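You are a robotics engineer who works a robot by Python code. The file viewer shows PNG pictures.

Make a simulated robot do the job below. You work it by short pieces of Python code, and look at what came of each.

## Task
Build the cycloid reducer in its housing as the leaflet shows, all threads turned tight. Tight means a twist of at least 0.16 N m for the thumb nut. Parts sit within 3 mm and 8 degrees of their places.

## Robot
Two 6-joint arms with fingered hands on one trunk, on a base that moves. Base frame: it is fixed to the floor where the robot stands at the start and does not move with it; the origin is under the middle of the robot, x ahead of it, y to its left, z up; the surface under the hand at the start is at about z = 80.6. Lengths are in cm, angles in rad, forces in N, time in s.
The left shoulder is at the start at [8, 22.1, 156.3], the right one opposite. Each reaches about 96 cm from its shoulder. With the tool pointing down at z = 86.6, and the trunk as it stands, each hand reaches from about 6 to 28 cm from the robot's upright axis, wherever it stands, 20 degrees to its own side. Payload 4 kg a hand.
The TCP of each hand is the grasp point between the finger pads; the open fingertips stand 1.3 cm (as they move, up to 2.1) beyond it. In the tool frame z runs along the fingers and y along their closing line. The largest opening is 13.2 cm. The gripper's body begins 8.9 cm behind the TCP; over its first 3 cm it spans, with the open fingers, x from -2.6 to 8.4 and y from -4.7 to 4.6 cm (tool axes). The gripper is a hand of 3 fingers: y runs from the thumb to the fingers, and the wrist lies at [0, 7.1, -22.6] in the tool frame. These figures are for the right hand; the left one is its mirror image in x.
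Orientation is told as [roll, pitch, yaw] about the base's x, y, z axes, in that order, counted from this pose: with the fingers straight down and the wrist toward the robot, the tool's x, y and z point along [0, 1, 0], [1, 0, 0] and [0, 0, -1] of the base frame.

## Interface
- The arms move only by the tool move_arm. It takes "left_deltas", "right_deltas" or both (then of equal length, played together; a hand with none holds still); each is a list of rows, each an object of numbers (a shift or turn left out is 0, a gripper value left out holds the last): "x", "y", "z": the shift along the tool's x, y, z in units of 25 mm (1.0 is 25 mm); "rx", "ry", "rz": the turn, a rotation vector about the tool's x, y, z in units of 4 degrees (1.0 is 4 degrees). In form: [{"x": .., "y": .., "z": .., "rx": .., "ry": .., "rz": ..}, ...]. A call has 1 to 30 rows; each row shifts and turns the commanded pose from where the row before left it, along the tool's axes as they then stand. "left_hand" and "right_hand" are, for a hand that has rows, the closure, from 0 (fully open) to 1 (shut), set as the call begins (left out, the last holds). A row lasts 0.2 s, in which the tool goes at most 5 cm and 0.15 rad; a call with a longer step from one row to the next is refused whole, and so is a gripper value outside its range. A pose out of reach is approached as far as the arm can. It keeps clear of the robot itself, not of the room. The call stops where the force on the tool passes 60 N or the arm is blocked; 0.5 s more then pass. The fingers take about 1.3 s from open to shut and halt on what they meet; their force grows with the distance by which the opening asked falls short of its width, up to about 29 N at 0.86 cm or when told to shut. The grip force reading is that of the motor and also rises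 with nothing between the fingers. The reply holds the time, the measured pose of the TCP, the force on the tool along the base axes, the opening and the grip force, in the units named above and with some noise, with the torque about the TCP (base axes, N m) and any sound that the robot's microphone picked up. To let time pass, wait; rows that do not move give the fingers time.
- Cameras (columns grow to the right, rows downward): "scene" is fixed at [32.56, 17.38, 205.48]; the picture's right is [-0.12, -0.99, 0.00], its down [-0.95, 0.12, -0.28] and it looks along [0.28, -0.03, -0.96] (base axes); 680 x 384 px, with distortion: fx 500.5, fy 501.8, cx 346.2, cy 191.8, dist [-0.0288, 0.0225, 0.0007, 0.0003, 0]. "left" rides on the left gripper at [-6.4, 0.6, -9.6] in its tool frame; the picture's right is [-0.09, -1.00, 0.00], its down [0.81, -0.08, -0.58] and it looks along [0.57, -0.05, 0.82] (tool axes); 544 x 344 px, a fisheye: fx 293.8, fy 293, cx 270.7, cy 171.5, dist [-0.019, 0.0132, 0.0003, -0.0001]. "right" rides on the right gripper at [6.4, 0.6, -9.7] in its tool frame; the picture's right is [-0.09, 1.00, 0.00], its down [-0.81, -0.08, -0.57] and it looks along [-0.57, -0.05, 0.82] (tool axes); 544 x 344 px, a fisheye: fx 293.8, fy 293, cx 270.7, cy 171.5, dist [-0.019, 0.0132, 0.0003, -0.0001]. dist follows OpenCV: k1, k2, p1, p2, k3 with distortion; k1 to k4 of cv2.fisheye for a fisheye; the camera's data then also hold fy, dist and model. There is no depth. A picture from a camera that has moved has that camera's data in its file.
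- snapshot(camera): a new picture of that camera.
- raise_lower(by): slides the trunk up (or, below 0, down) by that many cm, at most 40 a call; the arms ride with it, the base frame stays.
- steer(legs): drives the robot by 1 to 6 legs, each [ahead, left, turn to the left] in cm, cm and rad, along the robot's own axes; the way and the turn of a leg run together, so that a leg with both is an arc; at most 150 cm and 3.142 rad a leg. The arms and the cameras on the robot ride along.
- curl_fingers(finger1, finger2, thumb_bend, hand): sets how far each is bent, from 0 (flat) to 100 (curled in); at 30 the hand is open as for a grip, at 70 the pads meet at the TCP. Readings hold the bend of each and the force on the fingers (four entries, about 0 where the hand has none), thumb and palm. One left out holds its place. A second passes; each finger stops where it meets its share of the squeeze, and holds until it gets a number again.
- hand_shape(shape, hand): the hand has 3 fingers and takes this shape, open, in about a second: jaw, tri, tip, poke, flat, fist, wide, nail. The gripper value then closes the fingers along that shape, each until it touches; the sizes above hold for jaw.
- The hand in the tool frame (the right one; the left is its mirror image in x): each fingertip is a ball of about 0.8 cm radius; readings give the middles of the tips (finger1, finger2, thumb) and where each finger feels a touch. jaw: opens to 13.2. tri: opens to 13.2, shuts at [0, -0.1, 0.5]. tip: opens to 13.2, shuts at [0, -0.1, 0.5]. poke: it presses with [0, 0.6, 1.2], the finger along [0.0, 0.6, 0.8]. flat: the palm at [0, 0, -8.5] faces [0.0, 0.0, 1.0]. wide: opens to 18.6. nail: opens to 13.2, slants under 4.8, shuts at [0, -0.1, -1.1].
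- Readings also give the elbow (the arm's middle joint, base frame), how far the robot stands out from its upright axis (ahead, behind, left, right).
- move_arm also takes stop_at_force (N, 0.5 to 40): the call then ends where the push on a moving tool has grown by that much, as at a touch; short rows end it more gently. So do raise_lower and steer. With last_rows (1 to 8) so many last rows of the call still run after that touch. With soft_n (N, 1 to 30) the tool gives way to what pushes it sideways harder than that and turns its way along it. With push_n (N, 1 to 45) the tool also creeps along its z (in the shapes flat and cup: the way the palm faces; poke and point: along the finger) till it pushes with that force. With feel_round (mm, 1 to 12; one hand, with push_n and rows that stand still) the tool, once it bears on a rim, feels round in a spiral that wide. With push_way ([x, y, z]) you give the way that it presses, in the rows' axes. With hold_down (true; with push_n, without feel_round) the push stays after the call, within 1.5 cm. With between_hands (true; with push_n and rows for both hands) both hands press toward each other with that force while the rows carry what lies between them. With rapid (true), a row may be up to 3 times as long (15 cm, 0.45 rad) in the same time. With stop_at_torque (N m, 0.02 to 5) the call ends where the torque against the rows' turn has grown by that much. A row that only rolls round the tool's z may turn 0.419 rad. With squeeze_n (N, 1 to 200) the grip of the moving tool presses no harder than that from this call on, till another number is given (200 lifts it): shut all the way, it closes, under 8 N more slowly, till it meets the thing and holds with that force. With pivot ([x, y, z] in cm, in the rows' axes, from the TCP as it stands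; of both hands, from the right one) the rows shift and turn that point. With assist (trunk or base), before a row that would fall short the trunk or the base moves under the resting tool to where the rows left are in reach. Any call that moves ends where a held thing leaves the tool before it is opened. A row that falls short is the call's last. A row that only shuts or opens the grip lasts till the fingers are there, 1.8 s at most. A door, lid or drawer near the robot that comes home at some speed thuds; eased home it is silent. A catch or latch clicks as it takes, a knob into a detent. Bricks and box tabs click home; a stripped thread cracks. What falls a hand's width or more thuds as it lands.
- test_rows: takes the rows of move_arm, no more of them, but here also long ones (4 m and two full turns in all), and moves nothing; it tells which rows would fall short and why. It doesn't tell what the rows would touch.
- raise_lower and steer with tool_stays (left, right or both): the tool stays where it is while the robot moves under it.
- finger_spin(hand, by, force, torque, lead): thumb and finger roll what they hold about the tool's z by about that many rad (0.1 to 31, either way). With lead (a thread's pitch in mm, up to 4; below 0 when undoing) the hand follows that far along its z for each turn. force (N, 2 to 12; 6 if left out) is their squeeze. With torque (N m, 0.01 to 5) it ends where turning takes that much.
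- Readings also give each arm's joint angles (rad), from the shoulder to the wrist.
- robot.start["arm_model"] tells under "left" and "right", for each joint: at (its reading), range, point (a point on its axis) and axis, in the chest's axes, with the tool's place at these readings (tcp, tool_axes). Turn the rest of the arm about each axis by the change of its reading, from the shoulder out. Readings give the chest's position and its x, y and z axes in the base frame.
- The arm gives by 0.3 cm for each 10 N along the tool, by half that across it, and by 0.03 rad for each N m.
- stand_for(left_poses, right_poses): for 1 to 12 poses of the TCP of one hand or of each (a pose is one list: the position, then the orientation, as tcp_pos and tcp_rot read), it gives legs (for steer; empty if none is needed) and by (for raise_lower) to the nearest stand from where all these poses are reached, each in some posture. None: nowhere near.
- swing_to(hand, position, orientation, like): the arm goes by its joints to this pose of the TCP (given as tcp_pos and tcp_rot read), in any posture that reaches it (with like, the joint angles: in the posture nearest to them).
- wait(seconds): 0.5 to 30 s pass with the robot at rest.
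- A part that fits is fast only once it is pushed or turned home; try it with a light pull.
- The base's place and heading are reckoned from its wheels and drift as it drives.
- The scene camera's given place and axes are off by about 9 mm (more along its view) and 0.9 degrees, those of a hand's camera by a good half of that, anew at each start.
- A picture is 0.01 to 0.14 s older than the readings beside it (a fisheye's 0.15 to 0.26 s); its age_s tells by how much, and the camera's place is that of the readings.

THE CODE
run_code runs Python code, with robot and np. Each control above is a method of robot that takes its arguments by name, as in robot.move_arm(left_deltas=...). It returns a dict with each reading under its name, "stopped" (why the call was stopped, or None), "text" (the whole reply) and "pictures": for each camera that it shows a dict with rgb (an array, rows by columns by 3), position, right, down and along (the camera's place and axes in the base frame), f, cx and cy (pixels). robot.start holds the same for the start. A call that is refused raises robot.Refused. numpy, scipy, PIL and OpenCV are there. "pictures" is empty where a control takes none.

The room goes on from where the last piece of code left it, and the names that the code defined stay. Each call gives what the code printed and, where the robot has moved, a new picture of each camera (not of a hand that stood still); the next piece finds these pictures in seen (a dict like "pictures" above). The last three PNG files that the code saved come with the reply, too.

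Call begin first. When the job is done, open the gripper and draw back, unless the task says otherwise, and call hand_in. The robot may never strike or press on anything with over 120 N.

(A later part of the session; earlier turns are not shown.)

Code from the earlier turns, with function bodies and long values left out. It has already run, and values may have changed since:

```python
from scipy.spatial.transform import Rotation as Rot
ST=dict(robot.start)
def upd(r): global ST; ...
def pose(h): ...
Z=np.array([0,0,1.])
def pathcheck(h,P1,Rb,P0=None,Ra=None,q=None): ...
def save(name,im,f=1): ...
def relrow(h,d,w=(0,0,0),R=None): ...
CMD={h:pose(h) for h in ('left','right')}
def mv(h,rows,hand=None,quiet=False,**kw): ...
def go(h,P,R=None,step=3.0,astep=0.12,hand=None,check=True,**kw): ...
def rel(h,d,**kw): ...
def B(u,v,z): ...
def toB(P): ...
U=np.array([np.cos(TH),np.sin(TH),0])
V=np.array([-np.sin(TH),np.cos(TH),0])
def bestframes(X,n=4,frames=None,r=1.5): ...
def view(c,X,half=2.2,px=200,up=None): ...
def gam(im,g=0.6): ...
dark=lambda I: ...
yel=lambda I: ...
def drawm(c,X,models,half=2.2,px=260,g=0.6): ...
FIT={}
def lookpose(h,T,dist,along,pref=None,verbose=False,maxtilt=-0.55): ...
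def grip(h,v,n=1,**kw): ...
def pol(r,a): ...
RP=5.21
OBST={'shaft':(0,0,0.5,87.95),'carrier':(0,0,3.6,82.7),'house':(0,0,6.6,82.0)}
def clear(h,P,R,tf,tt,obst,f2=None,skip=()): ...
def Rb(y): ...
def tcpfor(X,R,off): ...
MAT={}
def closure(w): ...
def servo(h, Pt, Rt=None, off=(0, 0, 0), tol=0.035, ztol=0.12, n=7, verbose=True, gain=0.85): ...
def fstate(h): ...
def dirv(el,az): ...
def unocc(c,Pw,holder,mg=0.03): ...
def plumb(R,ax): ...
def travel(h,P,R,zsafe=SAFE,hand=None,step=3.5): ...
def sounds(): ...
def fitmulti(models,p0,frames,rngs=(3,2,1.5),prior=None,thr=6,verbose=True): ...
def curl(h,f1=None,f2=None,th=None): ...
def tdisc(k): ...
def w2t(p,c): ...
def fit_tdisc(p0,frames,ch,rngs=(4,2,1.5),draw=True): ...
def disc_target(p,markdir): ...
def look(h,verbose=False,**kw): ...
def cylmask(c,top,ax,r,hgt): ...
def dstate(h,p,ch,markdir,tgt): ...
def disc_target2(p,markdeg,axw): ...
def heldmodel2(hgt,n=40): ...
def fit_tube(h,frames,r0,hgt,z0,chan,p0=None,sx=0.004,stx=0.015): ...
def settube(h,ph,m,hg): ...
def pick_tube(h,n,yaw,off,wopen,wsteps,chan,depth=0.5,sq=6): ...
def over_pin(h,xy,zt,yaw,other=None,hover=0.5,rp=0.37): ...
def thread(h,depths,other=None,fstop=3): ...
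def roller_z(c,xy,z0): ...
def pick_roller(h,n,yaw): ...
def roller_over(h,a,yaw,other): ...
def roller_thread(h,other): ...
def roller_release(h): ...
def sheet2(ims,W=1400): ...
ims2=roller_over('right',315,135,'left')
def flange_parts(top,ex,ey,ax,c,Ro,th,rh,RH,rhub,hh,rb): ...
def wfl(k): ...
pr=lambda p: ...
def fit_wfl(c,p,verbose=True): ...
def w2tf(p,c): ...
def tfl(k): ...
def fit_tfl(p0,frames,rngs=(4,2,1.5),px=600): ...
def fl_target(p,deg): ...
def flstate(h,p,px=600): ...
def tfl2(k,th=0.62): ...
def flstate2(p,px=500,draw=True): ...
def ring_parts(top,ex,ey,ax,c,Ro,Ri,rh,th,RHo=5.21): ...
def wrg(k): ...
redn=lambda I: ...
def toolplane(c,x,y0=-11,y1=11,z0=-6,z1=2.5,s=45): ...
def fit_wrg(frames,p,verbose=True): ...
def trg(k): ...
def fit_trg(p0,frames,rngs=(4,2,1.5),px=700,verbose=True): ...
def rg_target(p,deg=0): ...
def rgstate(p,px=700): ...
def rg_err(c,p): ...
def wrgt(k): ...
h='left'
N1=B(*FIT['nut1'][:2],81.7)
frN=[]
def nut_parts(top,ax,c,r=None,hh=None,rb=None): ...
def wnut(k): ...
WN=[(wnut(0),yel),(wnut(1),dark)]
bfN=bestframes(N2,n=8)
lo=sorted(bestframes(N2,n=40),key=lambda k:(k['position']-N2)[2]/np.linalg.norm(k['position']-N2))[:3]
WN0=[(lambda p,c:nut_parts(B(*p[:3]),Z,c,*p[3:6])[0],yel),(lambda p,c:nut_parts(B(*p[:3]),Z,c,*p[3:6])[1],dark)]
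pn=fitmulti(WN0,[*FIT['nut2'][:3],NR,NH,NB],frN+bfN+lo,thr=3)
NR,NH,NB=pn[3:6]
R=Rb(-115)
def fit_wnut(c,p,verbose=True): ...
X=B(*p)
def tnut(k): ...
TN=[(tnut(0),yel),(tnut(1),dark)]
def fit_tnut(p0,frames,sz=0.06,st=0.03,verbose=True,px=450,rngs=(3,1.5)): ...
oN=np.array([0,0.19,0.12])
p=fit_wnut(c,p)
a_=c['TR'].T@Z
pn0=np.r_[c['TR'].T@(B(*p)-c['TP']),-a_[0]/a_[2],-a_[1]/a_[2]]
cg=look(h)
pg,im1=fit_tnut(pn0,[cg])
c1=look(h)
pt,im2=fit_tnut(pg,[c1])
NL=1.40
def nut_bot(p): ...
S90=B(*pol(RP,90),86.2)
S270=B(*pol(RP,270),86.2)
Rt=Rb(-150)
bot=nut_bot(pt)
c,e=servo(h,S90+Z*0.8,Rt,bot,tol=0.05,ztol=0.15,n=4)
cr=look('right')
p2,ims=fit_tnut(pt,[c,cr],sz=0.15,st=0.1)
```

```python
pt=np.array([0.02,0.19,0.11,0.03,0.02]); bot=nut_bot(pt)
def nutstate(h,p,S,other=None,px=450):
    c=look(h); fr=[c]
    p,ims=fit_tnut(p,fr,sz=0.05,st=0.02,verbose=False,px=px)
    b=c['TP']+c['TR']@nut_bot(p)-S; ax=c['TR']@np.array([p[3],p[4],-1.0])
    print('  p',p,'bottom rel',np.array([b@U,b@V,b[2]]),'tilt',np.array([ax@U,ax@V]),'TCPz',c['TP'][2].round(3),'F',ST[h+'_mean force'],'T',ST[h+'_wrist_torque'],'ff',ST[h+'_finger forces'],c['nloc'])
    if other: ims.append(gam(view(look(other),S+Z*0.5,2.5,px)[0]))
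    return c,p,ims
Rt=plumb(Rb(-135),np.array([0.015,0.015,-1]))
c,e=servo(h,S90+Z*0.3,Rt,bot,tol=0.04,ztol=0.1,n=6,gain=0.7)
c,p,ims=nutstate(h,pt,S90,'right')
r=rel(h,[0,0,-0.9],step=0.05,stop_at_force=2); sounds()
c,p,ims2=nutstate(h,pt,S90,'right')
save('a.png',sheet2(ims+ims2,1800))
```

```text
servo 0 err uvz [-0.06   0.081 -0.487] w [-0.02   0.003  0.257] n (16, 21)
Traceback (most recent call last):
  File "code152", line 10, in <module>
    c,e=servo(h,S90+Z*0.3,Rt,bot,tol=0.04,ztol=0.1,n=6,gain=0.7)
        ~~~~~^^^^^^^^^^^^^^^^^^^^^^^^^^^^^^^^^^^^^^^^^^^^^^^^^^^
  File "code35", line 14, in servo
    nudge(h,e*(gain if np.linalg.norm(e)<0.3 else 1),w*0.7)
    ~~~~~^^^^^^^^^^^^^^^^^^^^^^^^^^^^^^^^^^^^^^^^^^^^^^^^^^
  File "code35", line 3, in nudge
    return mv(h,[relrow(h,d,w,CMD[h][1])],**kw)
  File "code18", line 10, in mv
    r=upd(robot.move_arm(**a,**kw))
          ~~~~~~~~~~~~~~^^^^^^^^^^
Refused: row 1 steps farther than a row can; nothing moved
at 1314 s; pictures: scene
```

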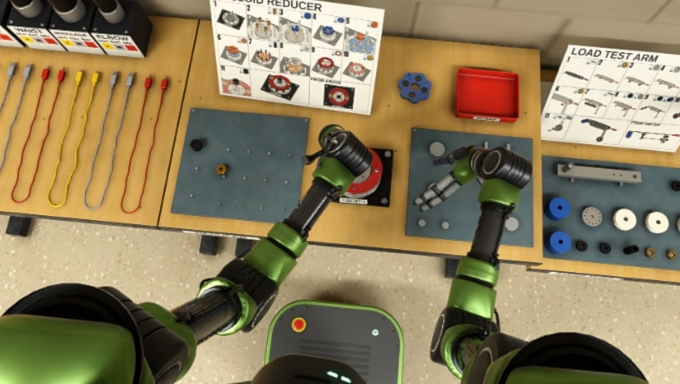

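```python
OB2={'shaft':(0,0,0.5,88.0),'hub':(0,0,1.4,86.8)}
for S in (S90,S270):
    print(toB(S))
    for y in range(-230,-59,10):
        Ry=Rb(y); out=[]
        for zt,t in ((87.6,1.8),(87.6,2.3),(86.95,1.8),(86.95,2.3)):
            out.append(clear(h,tcpfor(np.r_[S[:2],zt],Ry,[0,0.19,0.11]),Ry,t,t,OB2)[0])
        ok,mm,q=pathcheck(h,tcpfor(np.r_[S[:2],87.2],Ry,[0,0.19,0.11]),Ry)
        print(y,out,ok,round(mm,2),q.round(2))
```

```text
[ 0.    5.21 86.2 ]
-230 [1.68, 1.47, 1.51, 1.34] False 0.6 [-0.39  0.13  0.    1.43 -0.06 -0.86 -3.  ]
-220 [2.01, 1.88, 1.9, 1.8] False 0.67 [-0.39  0.13  0.    1.42 -0.09 -0.86 -3.  ]
-210 [2.34, 2.3, 2.29, 2.26] False 0.88 [-0.38  0.13  0.    1.42  0.02 -0.85 -3.  ]
-200 [2.68, 2.73, 2.65, 2.7] False 1.0 [-0.38  0.13  0.    1.41 -0.03 -0.85 -3.  ]
-190 [2.47, 2.76, 2.45, 2.73] True 0.17 [-0.41  0.13  0.    1.41 -0.2  -0.87 -2.83]
-180 [2.13, 2.34, 2.1, 2.31] True 0.42 [-0.44  0.14  0.    1.39 -0.35 -0.92 -2.58]
-170 [1.81, 1.92, 1.77, 1.89] True 0.65 [-0.46  0.16  0.    1.37 -0.47 -0.99 -2.36]
-160 [1.52, 1.53, 1.48, 1.49] True 0.85 [-0.48  0.19  0.    1.34 -0.56 -1.08 -2.16]
-150 [1.27, 1.17, 1.14, 1.1] True 0.82 [-0.5   0.21  0.    1.3  -0.63 -1.19 -1.98]
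-140 [1.03, 0.87, 0.79, 0.68] True 0.72 [-0.51  0.25  0.    1.26 -0.67 -1.29 -1.81]
-130 [0.85, 0.62, 0.49, 0.31] True 0.61 [-0.51  0.28  0.    1.21 -0.7  -1.39 -1.66]
-120 [0.71, 0.44, 0.31, 0.06] True 0.51 [-0.52  0.32  0.    1.16 -0.7  -1.49 -1.51]
-110 [0.62, 0.23, 0.26, 0.0] True 0.42 [-0.51  0.36  0.    1.1  -0.68 -1.59 -1.37]
-100 [0.78, 0.36, 0.34, 0.12] True 0.33 [-0.51  0.4   0.    1.04 -0.65 -1.68 -1.23]
-90 [1.09, 0.77, 0.59, 0.37] True 0.25 [-0.5   0.44  0.    0.98 -0.61 -1.76 -1.08]
-80 [0.78, 0.36, 0.34, 0.12] True 0.18 [-0.49  0.47  0.    0.92 -0.55 -1.83 -0.93]
-70 [0.62, 0.23, 0.26, 0.0] True 0.12 [-0.47  0.51  0.    0.86 -0.48 -1.88 -0.78]
-60 [0.71, 0.44, 0.31, 0.06] True 0.08 [-0.45  0.54  0.    0.81 -0.39 -1.93 -0.62]
[-0.   -5.21 86.2 ]
-230 [0.85, 0.62, 0.49, 0.31] False 0.7 [-0.51  0.22  0.    1.31 -0.05 -0.83 -3.  ]
-220 [1.03, 0.87, 0.79, 0.68] False 0.89 [-0.53  0.25  0.    1.26  0.03 -0.81 -3.  ]
-210 [1.27, 1.17, 1.14, 1.1] False 1.0 [-0.56  0.27  0.    1.23 -0.03 -0.8  -3.  ]
-200 [1.52, 1.53, 1.48, 1.49] True 0.19 [-0.59  0.27  0.    1.22 -0.21 -0.82 -2.81]
-190 [1.81, 1.92, 1.77, 1.89] True 0.44 [-0.61  0.28  0.    1.21 -0.36 -0.87 -2.56]
-180 [2.13, 2.34, 2.1, 2.31] True 0.67 [-0.63  0.3   0.    1.18 -0.49 -0.95 -2.33]
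-170 [2.47, 2.76, 2.45, 2.73] True 0.85 [-0.65  0.33  0.    1.14 -0.58 -1.04 -2.13]
-160 [2.68, 2.73, 2.65, 2.7] True 0.81 [-0.66  0.36  0.    1.1  -0.65 -1.13 -1.94]
-150 [2.34, 2.3, 2.29, 2.26] True 0.77 [-0.68  0.4   0.    1.04 -0.69 -1.23 -1.77]
-140 [2.01, 1.88, 1.9, 1.8] True 0.68 [-0.68  0.44  0.    0.98 -0.71 -1.33 -1.61]
-130 [1.68, 1.47, 1.51, 1.34] True 0.59 [-0.68  0.48  0.    0.9  -0.71 -1.42 -1.46]
-120 [1.39, 1.1, 1.16, 0.9] True 0.5 [-0.68  0.53  0.    0.82 -0.69 -1.5  -1.31]
-110 [1.16, 0.8, 0.88, 0.54] True 0.43 [-0.68  0.59  0.    0.73 -0.65 -1.58 -1.16]
-100 [1.01, 0.6, 0.69, 0.29] True 0.37 [-0.67  0.65  0.    0.62 -0.6  -1.63 -1.  ]
-90 [0.96, 0.53, 0.59, 0.21] True 0.34 [-0.66  0.72  0.    0.48 -0.53 -1.66 -0.84]
-80 [1.01, 0.6, 0.69, 0.29] False 1.0 [-0.64  0.85  0.    0.24 -0.45 -1.63 -0.65]
-70 [1.16, 0.8, 0.88, 0.54] False 1.0 [-0.63  0.75  0.    0.45 -0.37 -1.79 -0.56]
-60 [1.39, 1.1, 1.16, 0.9] False 0.91 [-0.61  0.88  0.    0.18 -0.36 -1.66 -0.5 ]
at 1314 s; pictures: none, as the robot has not moved
```

```python
Rt=plumb(Rb(-130),np.array([0.015,0.015,-1]))
go(h,tcpfor(S90+Z*0.7,Rt,bot),Rt)
c,e=servo(h,S90+Z*0.3,Rt,bot,tol=0.04,ztol=0.1,n=6,gain=0.7)
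c,p,ims=nutstate(h,pt,S90,'right')
r=rel(h,[0,0,-0.9],step=0.05,stop_at_force=2); sounds()
c,p,ims2=nutstate(h,pt,S90,'right')
save('a.png',sheet2(ims+ims2,1800))
```

```text
servo 0 err uvz [-0.015 -0.014 -0.372] w [-0.006  0.003  0.002] n (10, 23)
  servo 1 err uvz [-0.022  0.08   0.023] w [-0.006  0.003  0.003] n (11, 22)
  servo 2 err uvz [-0.004 -0.059  0.004] w [-0.006  0.003  0.002] n (10, 22)
  servo 3 err uvz [ 0.005  0.016 -0.005] w [-0.006  0.003  0.003] n (10, 23)
  p [ 0.071  0.166  0.193  0.046 -0.007] bottom rel [ 0.018 -0.048  0.214] tilt [ 0.036 -0.008] TCPz 88.004 F [-0.1, 0.25, -0.28] T [-0.01, 0.01, -0.02] ff [4.0, 4.2, 0.0, 0.0, 7.6, 0.0] (9, 24)
  [mv] left stopped: stopped in row 5 (left hand): the force on the tool changed by as much as was asked; the commanded pose now lies on the row's line, as far along as the tool got off by [-0.12   0.044  0.687] 0.004
  p [-0.005  0.156  0.1    0.074  0.015] bottom rel [-0.064  0.05   0.082] tilt [ 0.043 -0.045] TCPz 87.778 F [0.55, 0.94, -1.48] T [0.02, 0.0, 0.0] ff [3.9, 3.5, 0.0, 0.0, 7.8, 0.0] (12, 21)
at 1322 s; pictures: scene, left, a.png
```

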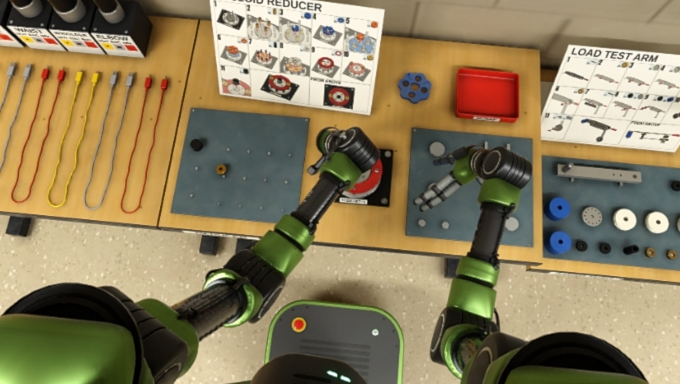

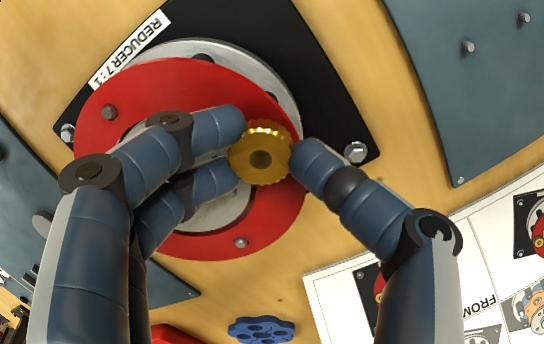

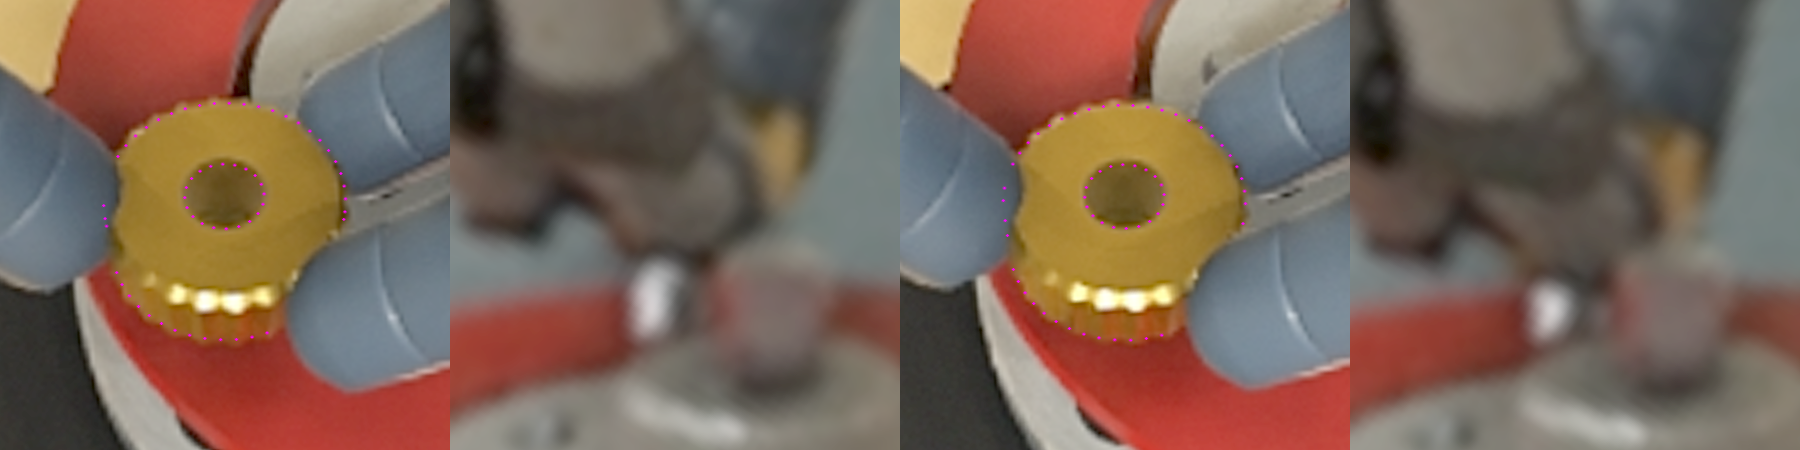

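```python
def spinrows(h,dang,step,off,dz=0):
    # turn about the vertical through the tool-frame point off
    P,R_=CMD[h]; A=P+R_@np.array(off); n=max(1,int(np.ceil(abs(dang)/step))); rows=[]
    for i in range(n):
        Q=Rot.from_rotvec(Z*dang/n).as_matrix(); P2=A+Q@(P-A)+Z*dz/n; A=A+Z*dz/n
        rows.append(relrow(h,P2-P,Z*dang/n,R_)); P=P2; R_=Q@R_
    return rows
def yawof(R_): y=R_[:,1]; return np.degrees(np.arctan2(y@V,y@U))
def tq(h,n=6):
    o=[]
    for i in range(n):
        upd(robot.wait(seconds=0.5)); o.append(np.r_[ST[h+'_wrist_torque'],ST[h+'_mean force']])
    o=np.array(o); return o.mean(0),o.std(0)
print(tq(h,4))
r=mv(h,[{}]*8,push_n=3); print(r['text']); c,p,ims=nutstate(h,pt,S90)
off=c['TR'].T@(np.r_[S90[:2],c['TP'][2]-0.5]-c['TP']); print(off)
r=mv(h,spinrows(h,np.radians(-58),0.06,off)+[{}]*2,push_n=3); print(r['text']); c,p,ims2=nutstate(h,pt,S90,'right'); print(yawof(c['TR']))
save('a.png',sheet2(ims+ims2,1800))
```

```text
(array([ 0.022, -0.013,  0.007,  0.315,  1.377, -1.465]), array([0.022, 0.011, 0.026, 0.18 , 0.229, 0.096]))
t: 1326.2
left_tcp_pos: [74.15, 14.28, 87.83]
left_tcp_rot: [0.012, -0.01, -2.482]
left_ft_force: [1.1, 2.1, 2.8]
left_mean force: [-0.06, 1.06, 2.57]
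left_wrist_torque: [-0.01, 0.0, 0.0]
left_gripper_width: 2.11
left_grip_force: 8.8
left_shape: jaw
left_bend: [65.0, 65.0, 64.0]
left_finger forces: [4.4, 3.8, 0.0, 0.0, 8.3, 0.0]
left_fingertips: [[-1.24, 1.61, 0.47], [1.2, 1.75, 0.36], [-0.02, -1.69, 0.27]]
left_touch: [[-0.82, 1.23, 0.52], [0.81, 1.26, 0.38], [-0.13, -1.12, 0.33]]
left_joint angles: [-0.515, 0.267, 0.0, 1.246, -0.684, -1.4, -1.67]
left_elbow: [42.85, 33.25, 116.07]
right_tcp_pos: [65.1, -7.4, 92.72]
right_tcp_rot: [-0.565, -0.431, 2.61]
right_ft_force: [0.5, 0.0, 0.6]
right_mean force: [-0.22, 0.08, 0.05]
right_wrist_torque: [-0.02, 0.01, 0.01]
right_gripper_width: 13.14
right_grip_force: 0.1
right_shape: jaw
right_bend: [30.0, 30.0, 30.0]
right_finger forces: [0.1, 0.1, 0.0, 0.0, 0.1, 0.1]
right_fingertips: [[1.23, 7.44, 0.45], [-1.2, 7.45, 0.45], [-0.09, -7.5, 0.4]]
right_joint angles: [0.227, 0.061, 0.0, 1.588, 0.407, -1.283, -2.78]
right_elbow: [29.17, -4.04, 114.24]
left joints allow a turn about the tool's z of: [1.047, -4.887]
trunk travel left (down, up): [-76.6, 7.4]
robot x, y, heading: [20.1, 21.79, -0.215]
stands out: [59.0, 29.0, 31.8, 37.1]
chest position: [20.62, 21.97, 151.37]
chest axes: [[0.9776, -0.2103, -0.0018], [0.2103, 0.9776, 0.0005], [0.0017, -0.0008, 1.0]]
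  p [-0.11   0.165 -0.143  0.095  0.011] bottom rel [-0.153  0.143  0.265] tilt [ 0.063 -0.054] TCPz 87.717 F [0.62, 1.4, 2.35] T [0.03, 0.0, -0.03] ff [4.3, 3.8, 0.1, 0.1, 8.5, 0.1] (11, 21)
[-0.025  0.169  0.501]
t: 1330.8
left_tcp_pos: [74.15, 14.05, 87.71]
left_tcp_rot: [0.023, -0.01, 2.796]
left_ft_force: [0.4, -0.4, 3.0]
left_mean force: [0.87, -0.43, 2.1]
left_wrist_torque: [-0.01, -0.01, 0.04]
left_gripper_width: 2.11
left_grip_force: 8.7
left_shape: jaw
left_bend: [65.0, 65.0, 64.0]
left_finger forces: [3.9, 4.5, 0.0, 0.1, 8.0, 0.1]
left_fingertips: [[-1.24, 1.61, 0.47], [1.2, 1.75, 0.36], [-0.02, -1.69, 0.27]]
left_touch: [[-0.84, 1.05, 0.45], [0.75, 1.2, 0.44], [-0.08, -1.08, 0.27]]
left_joint angles: [-0.408, 0.133, 0.0, 1.426, -0.201, -0.894, -2.787]
left_elbow: [39.99, 36.78, 114.73]
right_tcp_pos: [65.11, -7.43, 92.71]
right_tcp_rot: [-0.565, -0.431, 2.61]
right_ft_force: [0.0, -0.1, -0.5]
right_mean force: [0.07, -0.15, 0.57]
right_wrist_torque: [-0.01, -0.03, -0.03]
right_gripper_width: 13.14
right_grip_force: 0.0
right_shape: jaw
right_bend: [30.0, 30.0, 30.0]
right_finger forces: [0.0, 0.0, 0.1, 0.1, 0.0, 0.1]
right_fingertips: [[1.23, 7.44, 0.45], [-1.2, 7.45, 0.45], [-0.09, -7.5, 0.4]]
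right_joint angles: [0.227, 0.061, 0.0, 1.588, 0.407, -1.283, -2.78]
right_elbow: [29.17, -4.04, 114.24]
left joints allow a turn about the tool's z of: [0.0, -5.934]
trunk travel left (down, up): [-76.6, 7.4]
robot x, y, heading: [20.1, 21.79, -0.215]
stands out: [60.6, 29.0, 31.4, 37.1]
chest position: [20.65, 21.94, 151.37]
chest axes: [[0.9776, -0.2104, -0.0021], [0.2104, 0.9776, 0.0006], [0.0019, -0.001, 1.0]]
  p [ 0.003  0.152 -0.001  0.066  0.036] bottom rel [0.063 0.081 0.097] tilt [-0.03  -0.039] TCPz 87.692 F [1.23, -0.66, 1.88] T [0.02, -0.03, 0.03] ff [3.7, 4.4, 0.0, 0.0, 8.1, 0.0] (8, 20)
172.24879634493934
at 1332 s; pictures: scene, left, a.png
```

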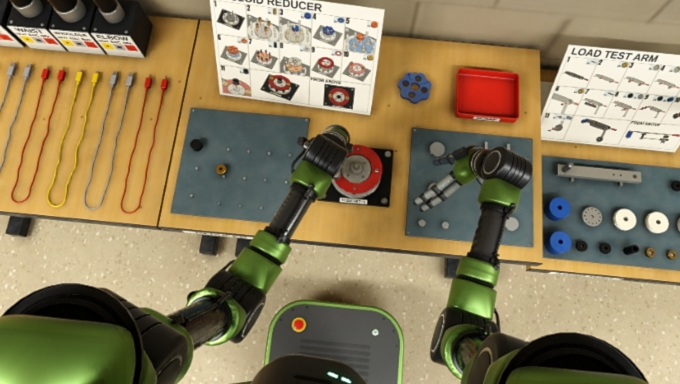

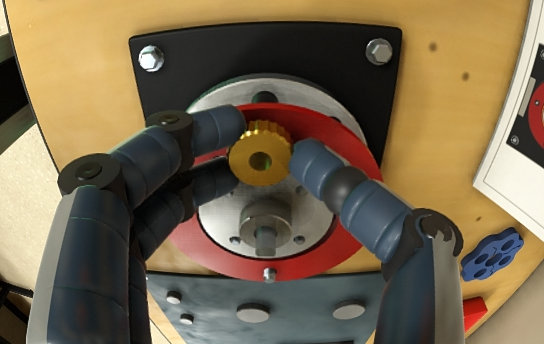

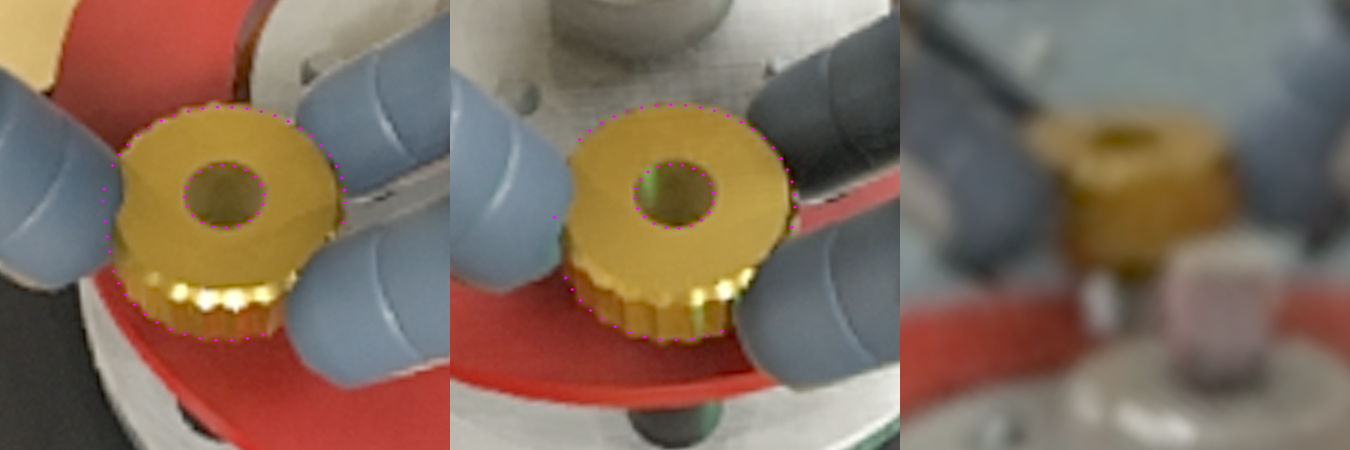

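```python
for i in range(5):
    r=rel(h,[0,0,0.06],step=0.03,stop_at_force=3); c,p,ims=nutstate(h,pt,S90)
    if ST[h+'_mean force'][2]<-1.5: break
print(tq(h,3))
```

```text
p [0.071 0.153 0.118 0.051 0.019] bottom rel [ 0.036 -0.063 -0.034] tilt [-0.011 -0.03 ] TCPz 87.68 F [0.38, 0.48, 2.61] T [0.01, 0.01, 0.05] ff [4.3, 4.3, 0.0, 0.0, 7.8, 0.0] (8, 19)
  p [0.022 0.148 0.054 0.066 0.023] bottom rel [0.035 0.059 0.062] tilt [-0.017 -0.04 ] TCPz 87.712 F [1.67, -0.66, 0.34] T [-0.04, -0.02, 0.01] ff [3.8, 4.3, 0.1, 0.1, 8.2, 0.0] (8, 19)
  p [0.057 0.147 0.144 0.048 0.007] bottom rel [-0.    -0.012 -0.014] tilt [ 0.001 -0.025] TCPz 87.727 F [1.08, 0.89, -0.34] T [0.01, -0.03, 0.01] ff [4.3, 4.0, 0.1, 0.1, 7.5, 0.1] (8, 20)
  p [0.063 0.149 0.155 0.052 0.006] bottom rel [-0.001 -0.019 -0.025] tilt [ 0.001 -0.029] TCPz 87.726 F [0.8, 1.58, -1.01] T [0.01, 0.0, 0.0] ff [4.3, 4.0, 0.0, 0.0, 7.3, 0.1] (8, 19)
  p [0.068 0.155 0.207 0.047 0.023] bottom rel [ 0.019 -0.041 -0.036] tilt [-0.015 -0.022] TCPz 87.767 F [1.11, 0.97, -2.94] T [-0.02, -0.01, 0.02] ff [4.1, 3.8, 0.0, 0.0, 7.0, 0.0] (9, 20)
(array([ 0.007,  0.003,  0.013,  0.603,  1.373, -3.36 ]), array([0.019, 0.017, 0.017, 0.343, 0.26 , 0.131]))
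at 1340 s; pictures: scene
```

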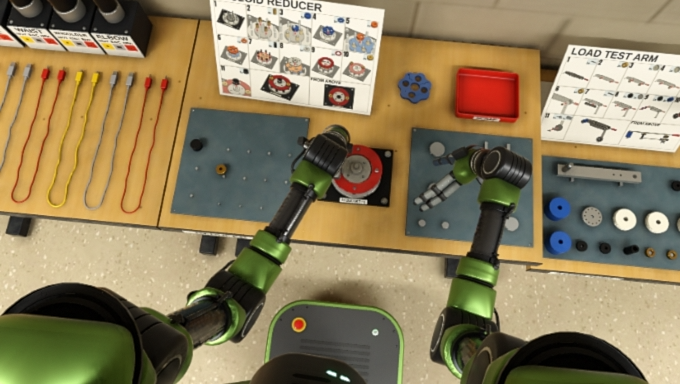

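```python
def nutz(c,S,z0):
    s=toB(S)
    q=fitmulti([(lambda k,c,m=m:m(np.r_[s[0]+k[1],s[1]+k[2],k[0],0,0,NR,NH,NB],c),ch) for m,ch in WN],[z0,0,0],[c],rngs=(3,1.5),thr=3,verbose=False,prior=lambda k:k[1:]/0.004)
    return q[0]
oS=np.array([0.0,0.165,0.13])
def regrip(h,S,zt,y0,sq=6,wopen=3.1):
    grip(h,closure(wopen),n=1)
    c=look(h); A=np.r_[S[:2],zt]; P,R_=CMD[h]
    e=A-(c['TP']+c['TR']@oS)
    Rg=Rb(y0)@(c['TR'].T@R_)      # keep the present offset between command and seen pose
    go(h,P+R_@oS+e-Rg@oS,Rg,astep=0.14)
    c=look(h); z=nutz(c,S,zt); A=np.r_[S[:2],z]; e=A-(c['TP']+c['TR']@oS)
    if np.hypot(*e[:2])>0.08 or abs(e[2])>0.1:
        c,e=servo(h,A,Rb(y0),oS,tol=0.08,ztol=0.1,n=4,verbose=False,gain=0.7)
    grip(h,closure(2.5),n=1,squeeze_n=sq); grip(h,closure(1.6),n=1,squeeze_n=sq)
    return z,e,c
def stroke(h,deg,step=0.1,tstop=0.1,dz=0):
    r=mv(h,spinrows(h,np.radians(-deg),step,oS,dz)+[{}]*2,stop_at_torque=tstop); sounds()
    return r
rel(h,[0,0,-0.13],step=0.05); grip(h,closure(2.5),n=1)
zt=87.6; LOG=[]
for i in range(6):
    zt,e,c=regrip(h,S90,zt,-130)
    F0=ST[h+'_mean force']
    r=stroke(h,60)
    print(i,'z',round(zt,3),'e',e,'F0',F0,'F',ST[h+'_mean force'],'T',ST[h+'_wrist_torque'],'ff',ST[h+'_finger forces'],r['stopped'],ST['t'] if 't' in ST else '')
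    LOG.append(zt)
    if r['stopped']: break
save('a.png',sheet2([drawm(c,np.r_[S90[:2],zt-0.6],[m(np.r_[toB(S90)[:2],zt,0,0,NR,NH,NB],c) for m,_ in WN],2.5,450),gam(view(look('right'),S90+Z*0.5,2.5,450)[0])]))
```

```text
0 z 87.628 e [ 0.001 -0.008  0.065] F0 [0.04, 0.03, -0.07] F [0.29, -0.22, 0.1] T [-0.02, 0.0, -0.04] ff [1.8, 3.0, 0.0, 0.0, 4.5, 0.0] None 1351.6
1 z 87.614 e [-0.035  0.022 -0.075] F0 [-0.05, -0.24, -0.27] F [0.44, 1.55, 0.06] T [-0.03, -0.05, 0.01] ff [3.2, 2.1, 0.0, 0.0, 4.9, 0.0] None 1360.6
2 z 87.683 e [-0.045  0.046 -0.012] F0 [0.07, 0.25, -0.02] F [-0.48, 1.24, -0.05] T [-0.01, 0.06, 0.01] ff [2.7, 2.7, 0.1, 0.0, 3.8, 0.0] None 1369.7
3 z 87.609 e [0.011 0.03  0.   ] F0 [0.11, 0.09, -0.06] F [0.42, -0.47, 0.04] T [0.01, 0.04, 0.04] ff [1.9, 2.9, 0.0, 0.0, 4.6, 0.0] None 1380.6
4 z 87.535 e [-0.006 -0.032 -0.075] F0 [0.14, 0.1, 0.03] F [0.86, 0.71, -0.34] T [0.02, 0.03, 0.0] ff [3.3, 3.1, 0.0, 0.0, 5.4, 0.0] None 1392.6
5 z 87.51 e [-0.021  0.065 -0.014] F0 [0.18, 0.22, -0.11] F [0.81, -0.65, 0.01] T [-0.02, 0.01, 0.06] ff [1.9, 3.1, 0.0, 0.0, 4.0, 0.0] None 1402.1
at 1403 s; pictures: scene, a.png
```

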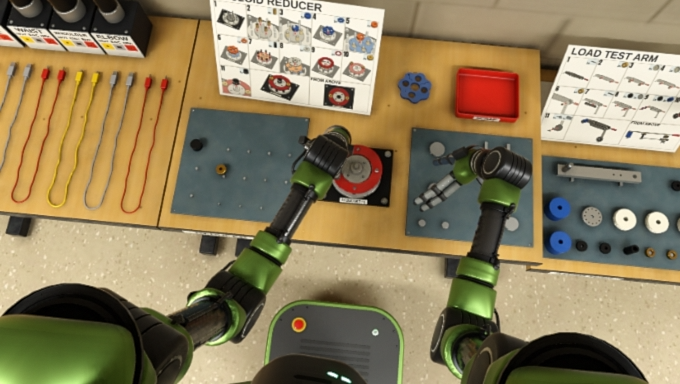

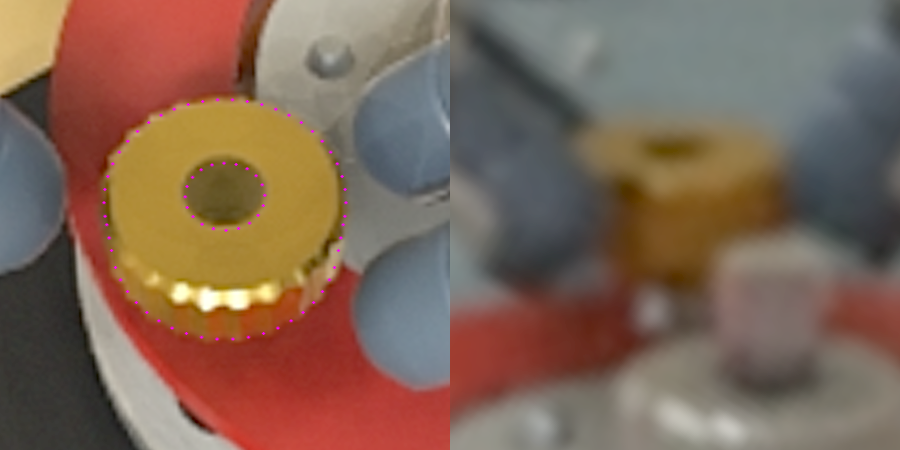

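```python
def rundown(h,S,zt,y0,deg,n,zstop=0):
    for i in range(n):
        z,e,c=regrip(h,S,zt,y0); zt=z
        r=stroke(h,deg,dz=-0.125*deg/360)
        print(len(LOG),'z',round(zt,3),'e',e,'F',ST[h+'_mean force'],'T',ST[h+'_wrist_torque'],'ff',ST[h+'_finger forces'],'yaw',round(yawof(pose(h)[1]),1),r['stopped'],ST['t'])
        LOG.append(zt)
        if r['stopped'] or zt<zstop: break
    return zt,c
zt,c=rundown(h,S90,zt,-130,60,10)
save('a.png',sheet2([drawm(c,np.r_[S90[:2],zt-0.6],[m(np.r_[toB(S90)[:2],zt,0,0,NR,NH,NB],c) for m,_ in WN],2.5,450),gam(view(look('right'),S90+Z*0.5,2.5,450)[0])]))
```

```text
6 z 87.519 e [-0.018 -0.045 -0.026] F [-1.13, 0.15, -0.06] T [-0.01, 0.02, 0.05] ff [1.7, 2.4, 0.0, 0.0, 1.9, 0.1] yaw 170.0 None 1411.6
7 z 87.504 e [-0.052  0.009 -0.067] F [0.59, 0.29, -0.01] T [0.01, 0.01, 0.04] ff [2.4, 2.4, 0.0, 0.1, 4.4, 0.0] yaw 170.1 None 1420.4
8 z 87.466 e [-0.039 -0.006  0.003] F [-0.31, 0.55, -0.05] T [0.01, 0.03, 0.05] ff [3.1, 2.3, 0.1, 0.0, 4.8, 0.0] yaw 170.0 None 1431.1
9 z 87.455 e [ 0.065 -0.039 -0.093] F [0.79, 2.42, -0.14] T [-0.01, 0.02, 0.04] ff [2.7, 2.0, 0.0, 0.0, 4.2, 0.0] yaw 169.9 None 1441.4
10 z 87.436 e [ 0.055  0.015 -0.062] F [0.85, 1.49, 0.28] T [0.07, 0.02, 0.03] ff [2.8, 2.9, 0.0, 0.1, 5.2, 0.0] yaw 170.0 None 1450.5
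11 z 87.408 e [-0.013  0.054 -0.069] F [0.14, 1.18, 0.28] T [0.0, -0.01, 0.04] ff [3.3, 1.8, 0.0, 0.0, 4.2, 0.0] yaw 170.1 None 1459.8
12 z 87.43 e [ 0.01  -0.051 -0.018] F [-0.23, 1.46, 0.13] T [-0.01, -0.01, 0.02] ff [3.1, 3.1, 0.0, 0.0, 4.7, 0.0] yaw 169.7 None 1468.8
13 z 87.417 e [ 0.039  0.035 -0.   ] F [0.28, 0.31, -0.39] T [-0.02, -0.01, 0.01] ff [2.3, 2.3, 0.0, 0.0, 3.7, 0.0] yaw 170.1 None 1479.8
14 z 87.387 e [ 0.009 -0.012 -0.077] F [0.29, -0.65, -0.22] T [-0.01, 0.02, 0.02] ff [1.7, 2.4, 0.0, 0.0, 3.3, 0.0] yaw 170.1 None 1490.2
15 z 87.303 e [-0.006 -0.022 -0.025] F [-2.11, 1.7, 0.83] T [0.03, 0.0, 0.02] ff [3.8, 2.3, 0.1, 0.1, 2.9, 0.1] yaw 169.7 None 1500.5
at 1501 s; pictures: scene, a.png
```

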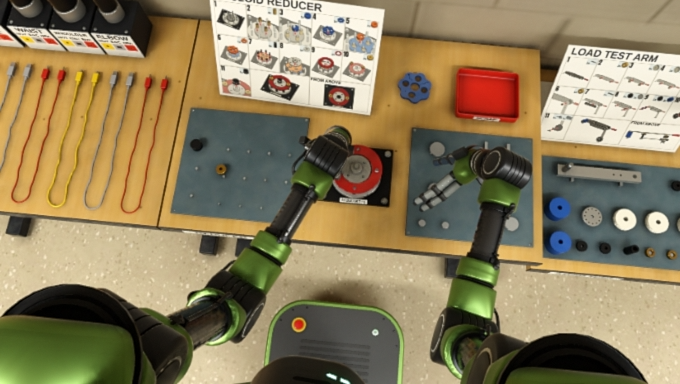

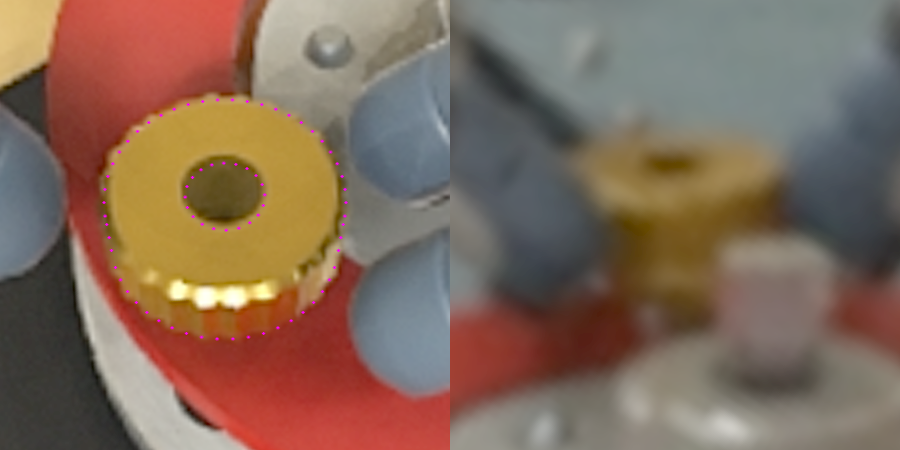

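```python
zt,c=rundown(h,S90,zt+0.05,-130,60,12)
save('a.png',sheet2([drawm(c,np.r_[S90[:2],zt-0.6],[m(np.r_[toB(S90)[:2],zt,0,0,NR,NH,NB],c) for m,_ in WN],2.5,450),gam(view(look('right'),S90+Z*0.5,2.5,450)[0])]))
```

```text
16 z 87.313 e [ 0.077  0.    -0.061] F [1.23, 1.32, 0.04] T [-0.01, 0.06, 0.03] ff [1.8, 2.0, 0.1, 0.0, 3.7, 0.1] yaw 170.1 None 1510.6
17 z 87.288 e [-0.017 -0.035  0.066] F [0.28, 0.67, 0.0] T [0.02, 0.01, 0.02] ff [2.6, 2.5, 0.0, 0.1, 4.1, 0.0] yaw 170.0 None 1519.4
18 z 87.277 e [ 0.003  0.049 -0.099] F [-1.22, 1.26, 0.03] T [0.02, 0.03, 0.03] ff [3.4, 3.5, 0.0, 0.0, 4.1, 0.1] yaw 170.2 None 1529.4
19 z 87.265 e [-0.021  0.024 -0.057] F [0.31, -0.35, 0.17] T [0.0, -0.01, 0.03] ff [2.2, 3.7, 0.0, 0.0, 4.4, 0.1] yaw 169.9 None 1540.0
20 z 87.255 e [-0.017 -0.063  0.067] F [-0.66, -1.75, 0.07] T [-0.05, -0.01, 0.03] ff [2.3, 3.8, 0.1, 0.1, 4.8, 0.0] yaw 170.0 None 1551.7
21 z 87.208 e [-0.058 -0.029 -0.072] F [0.33, -0.99, -0.14] T [0.0, -0.01, 0.03] ff [1.9, 3.1, 0.1, 0.0, 4.3, 0.0] yaw 169.9 None 1560.5
22 z 87.191 e [-0.022  0.034 -0.034] F [0.36, 0.53, -0.09] T [0.01, 0.01, 0.01] ff [2.3, 2.7, 0.1, 0.0, 4.4, 0.0] yaw 170.1 None 1569.9
23 z 87.173 e [-0.069  0.015  0.003] F [0.33, 0.91, 0.3] T [0.0, 0.0, 0.01] ff [3.2, 2.4, 0.1, 0.0, 4.3, 0.0] yaw 169.8 None 1580.5
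24 z 87.23 e [ 0.034 -0.027  0.011] F [0.72, 1.82, -0.3] T [0.01, -0.01, 0.0] ff [2.7, 2.7, 0.0, 0.0, 5.0, 0.1] yaw 170.0 None 1589.5
25 z 87.169 e [-0.026 -0.045 -0.079] F [0.85, 1.52, 0.42] T [0.01, 0.01, 0.05] ff [2.4, 2.6, 0.0, 0.1, 4.9, 0.0] yaw 170.3 None 1599.0
26 z 87.121 e [-0.025 -0.029  0.099] F [-0.13, 0.93, -1.06] T [0.01, -0.02, 0.03] ff [2.9, 3.0, 0.0, 0.1, 4.7, 0.0] yaw 169.7 None 1610.0
27 z 87.112 e [ 0.002  0.022 -0.033] F [0.44, 1.41, -0.23] T [-0.02, 0.01, 0.04] ff [2.9, 2.9, 0.0, 0.0, 5.0, 0.0] yaw 169.9 None 1618.2
at 1619 s; pictures: scene, a.png
```

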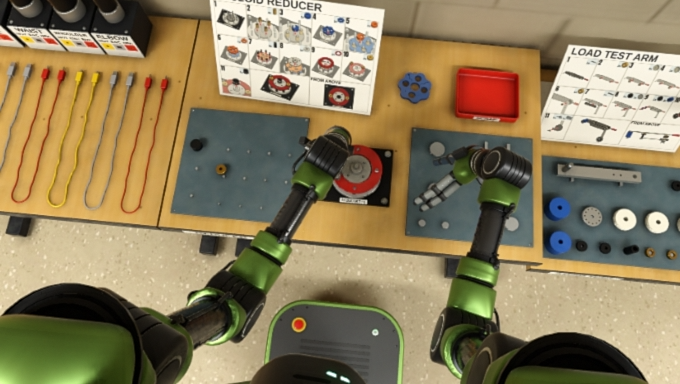

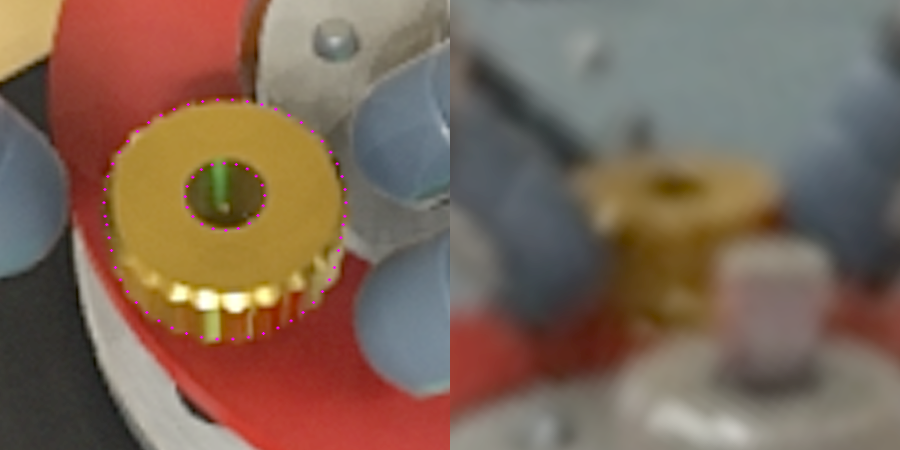

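```python
def rundown2(h,S,zt,y0,deg,n):
    for i in range(n):
        z,e,c=regrip(h,S,zt,y0,sq=8); zt=z
        r=stroke(h,deg,step=0.06,tstop=0.08,dz=-0.125*deg/360)
        Tm,Ts=tq(h,3)
        print(len(LOG),'z',round(zt,3),'T,F',Tm,'ff',ST[h+'_finger forces'],'yaw',round(yawof(pose(h)[1]),1),r['stopped'],ST['t'])
        LOG.append(zt)
        if r['stopped'] or Tm[2]>0.07: break
    return zt,c
zt,c=rundown2(h,S90,zt,-130,60,9)
save('a.png',sheet2([drawm(c,np.r_[S90[:2],zt-0.6],[m(np.r_[toB(S90)[:2],zt,0,0,NR,NH,NB],c) for m,_ in WN],2.5,450),gam(view(look('right'),S90+Z*0.5,2.5,450)[0])]))
```

```text
28 z 87.091 T,F [ 0.     0.     0.043  0.137 -0.363 -0.113] ff [2.2, 4.6, 0.1, 0.1, 5.7, 0.1] yaw 170.3 None 1630.6
29 z 87.074 T,F [ 0.003 -0.007  0.027 -0.14  -1.63   0.223] ff [2.5, 4.4, 0.0, 0.0, 5.8, 0.0] yaw 170.1 None 1642.0
  [mv] left stopped: stopped in row 14 (left hand): the torque grew by the amount asked; the commanded pose is now the measured one off by [-0.07   0.103 -0.016] 0.304
30 z 87.03 T,F [-0.007  0.02   0.083  0.06  -1.05  -0.123] ff [2.6, 4.6, 0.0, 0.0, 6.1, 0.1] yaw -172.9 stopped in row 14 (left hand): the torque grew by the amount asked; the commanded pose is now the measured one 1654.6
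at 1655 s; pictures: scene, left, a.png
```

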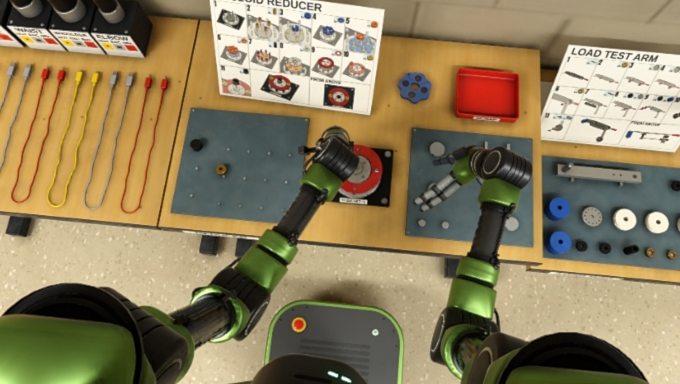

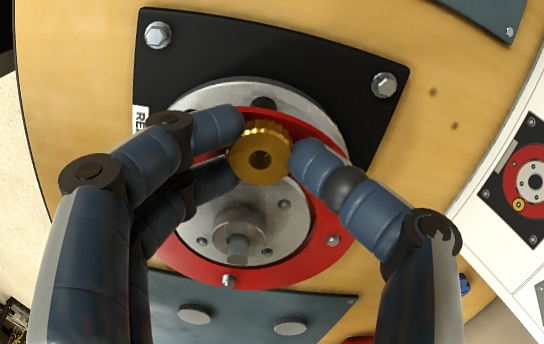

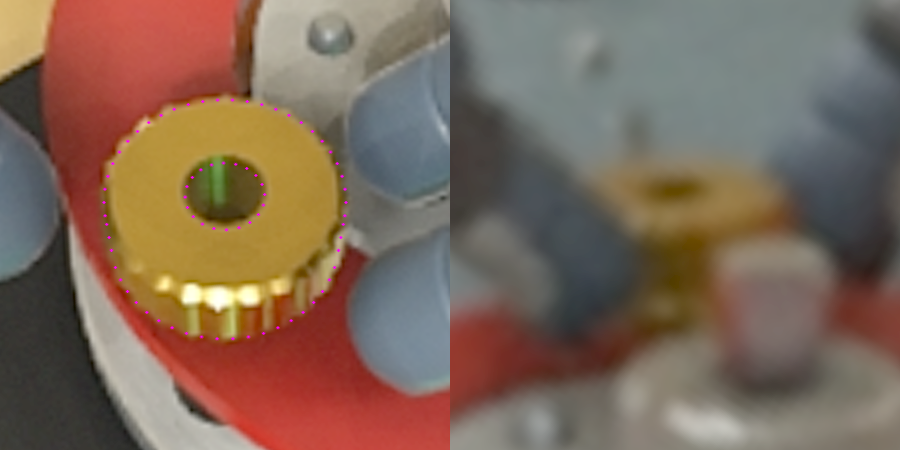

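```python
def tqfast(h,n=12):
    o=[]
    for i in range(n):
        upd(robot.wait(seconds=0.5)); o.append(np.r_[ST[h+'_wrist_torque'],ST[h+'_mean force']])
    return np.array(o).mean(0)
def tighten(h,S,zt,y0,goal=0.22,sq=20,nmax=22):
    z,e,c=regrip(h,S,zt,y0,sq=8)
    grip(h,closure(0.9),n=3,squeeze_n=sq); fstate(h)
    T0=tqfast(h,8); print('start',T0,'z',z)
    ims=[gam(view(look(h),np.r_[S[:2],z-0.3],2,300,up=U)[0])]; Tz=0
    for i in range(nmax):
        d=0.05 if Tz<0.12 else 0.025
        r=mv(h,spinrows(h,-d,0.0125,oS)+[{}],stop_at_torque=0.15); sounds()
        Tm=tqfast(h,4 if Tz<0.12 else 8); Tz=Tm[2]
        print(i,'yaw',round(yawof(pose(h)[1]),1),'T,F',Tm,'ff',ST[h+'_finger forces'],r['stopped'])
        if i%3==2: ims.append(gam(view(look(h),np.r_[S[:2],z-0.3],2,300,up=U)[0]))
        if Tz>=goal or r['stopped'] or (yawof(pose(h)[1])-y0+180)%360-180<-55: break
    return ims
ims=tighten(h,S90,zt,-135)
save('a.png',sheet2(ims,1800))
```

```text
w 2.08 gf 19.8 ff [9.1, 8.6, 0.0, 0.1, 17.7, 0.0] tips [[-1.14, 1.72, 0.29], [1.22, 1.69, 0.38], [-0.05, -1.61, 0.24]] F [1.03, 0.28, -0.1]
start [-0.033  0.028 -0.019  1.711 -0.276 -0.018] z 87.05160017710365
0 yaw -137.5 T,F [ 0.    -0.022  0.092  3.258 -0.992 -0.037] ff [7.9, 9.8, 0.0, 0.0, 17.8, 0.1] None
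1 yaw -140.2 T,F [ 0.005 -0.025  0.105  1.155  1.202 -0.113] ff [8.9, 9.4, 0.0, 0.0, 17.3, 0.0] None
2 yaw -143.2 T,F [ 0.008 -0.007  0.125  2.46  -0.815  0.045] ff [8.1, 10.4, 0.0, 0.0, 18.0, 0.0] None
3 yaw -144.6 T,F [-0.018 -0.014  0.156  0.609 -1.318 -0.036] ff [8.8, 10.9, 0.1, 0.0, 17.1, 0.1] None
4 yaw -146.2 T,F [ 0.005 -0.021  0.14   3.359 -1.688 -0.082] ff [8.0, 10.9, 0.0, 0.0, 18.4, 0.1] None
5 yaw -147.4 T,F [-0.023 -0.006  0.155  0.812 -1.775  0.029] ff [8.8, 11.3, 0.1, 0.0, 17.3, 0.0] None
6 yaw -148.8 T,F [-0.016  0.001  0.181  0.446 -1.566  0.021] ff [8.8, 11.3, 0.0, 0.1, 17.1, 0.0] None
7 yaw -150.1 T,F [-0.031 -0.002  0.164  0.547 -1.596 -0.037] ff [8.8, 11.2, 0.1, 0.0, 17.3, 0.0] None
8 yaw -151.7 T,F [-0.029 -0.011  0.186  0.451 -1.301 -0.061] ff [9.4, 10.1, 0.0, 0.0, 17.3, 0.0] None
9 yaw -153.4 T,F [-0.019  0.01   0.199  2.304 -1.205  1.302] ff [8.4, 10.6, 0.1, 0.1, 18.9, 0.0] None
10 yaw -154.8 T,F [-0.017  0.009  0.204  0.698 -1.692  0.064] ff [9.0, 11.0, 0.0, 0.1, 17.9, 0.0] None
11 yaw -156.1 T,F [-0.024  0.005  0.224  0.216 -1.71  -0.08 ] ff [9.1, 11.0, 0.1, 0.0, 17.6, 0.0] None
at 1721 s; pictures: scene, left, a.png
```

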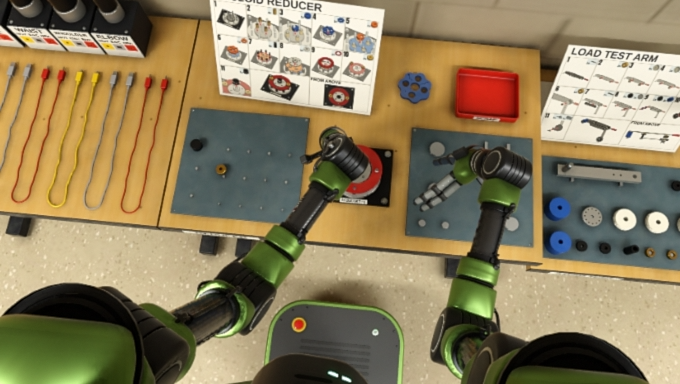

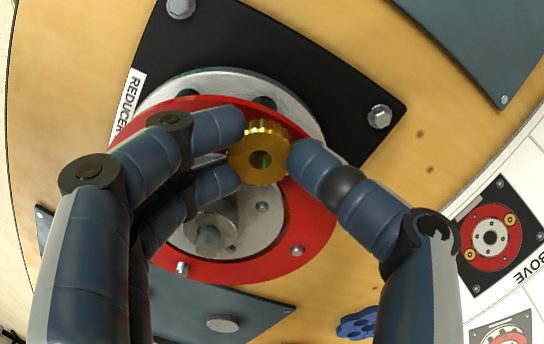

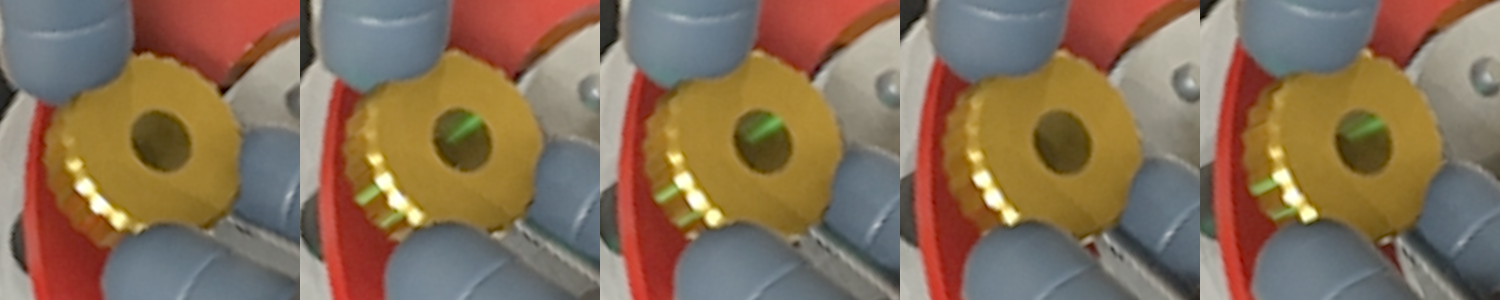

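```python
T1=tqfast(h,16); print('held',T1)
grip(h,closure(2.2),n=2,squeeze_n=8); grip(h,closure(3.1),n=2); sounds(); fstate(h)
T0=tqfast(h,16); print('free',T0)
c=look(h); print('z',nutz(c,S90,87.03))
rel(h,[0,0,4],step=0.7); c=look(h)
OBST['nutA']=(0,RP,1.33,87.05)
save('a.png',sheet2([gam(view(c,S90,4,600)[0]),gam(view(look('right'),S90,4,600)[0])]))
```

```text
held [-0.013  0.006  0.199  0.195 -1.537 -0.013]
  w 3.18 gf 0.0 ff [0.1, 0.0, 0.1, 0.1, 0.0, 0.0] tips [[-1.2, 2.25, 0.59], [1.23, 2.27, 0.47], [0.05, -2.41, 0.33]] F [-0.18, -0.39, -0.02]
free [-0.004 -0.003 -0.008  0.013  0.109  0.051]
z 87.02870655663803
at 1742 s; pictures: scene, left, a.png
```

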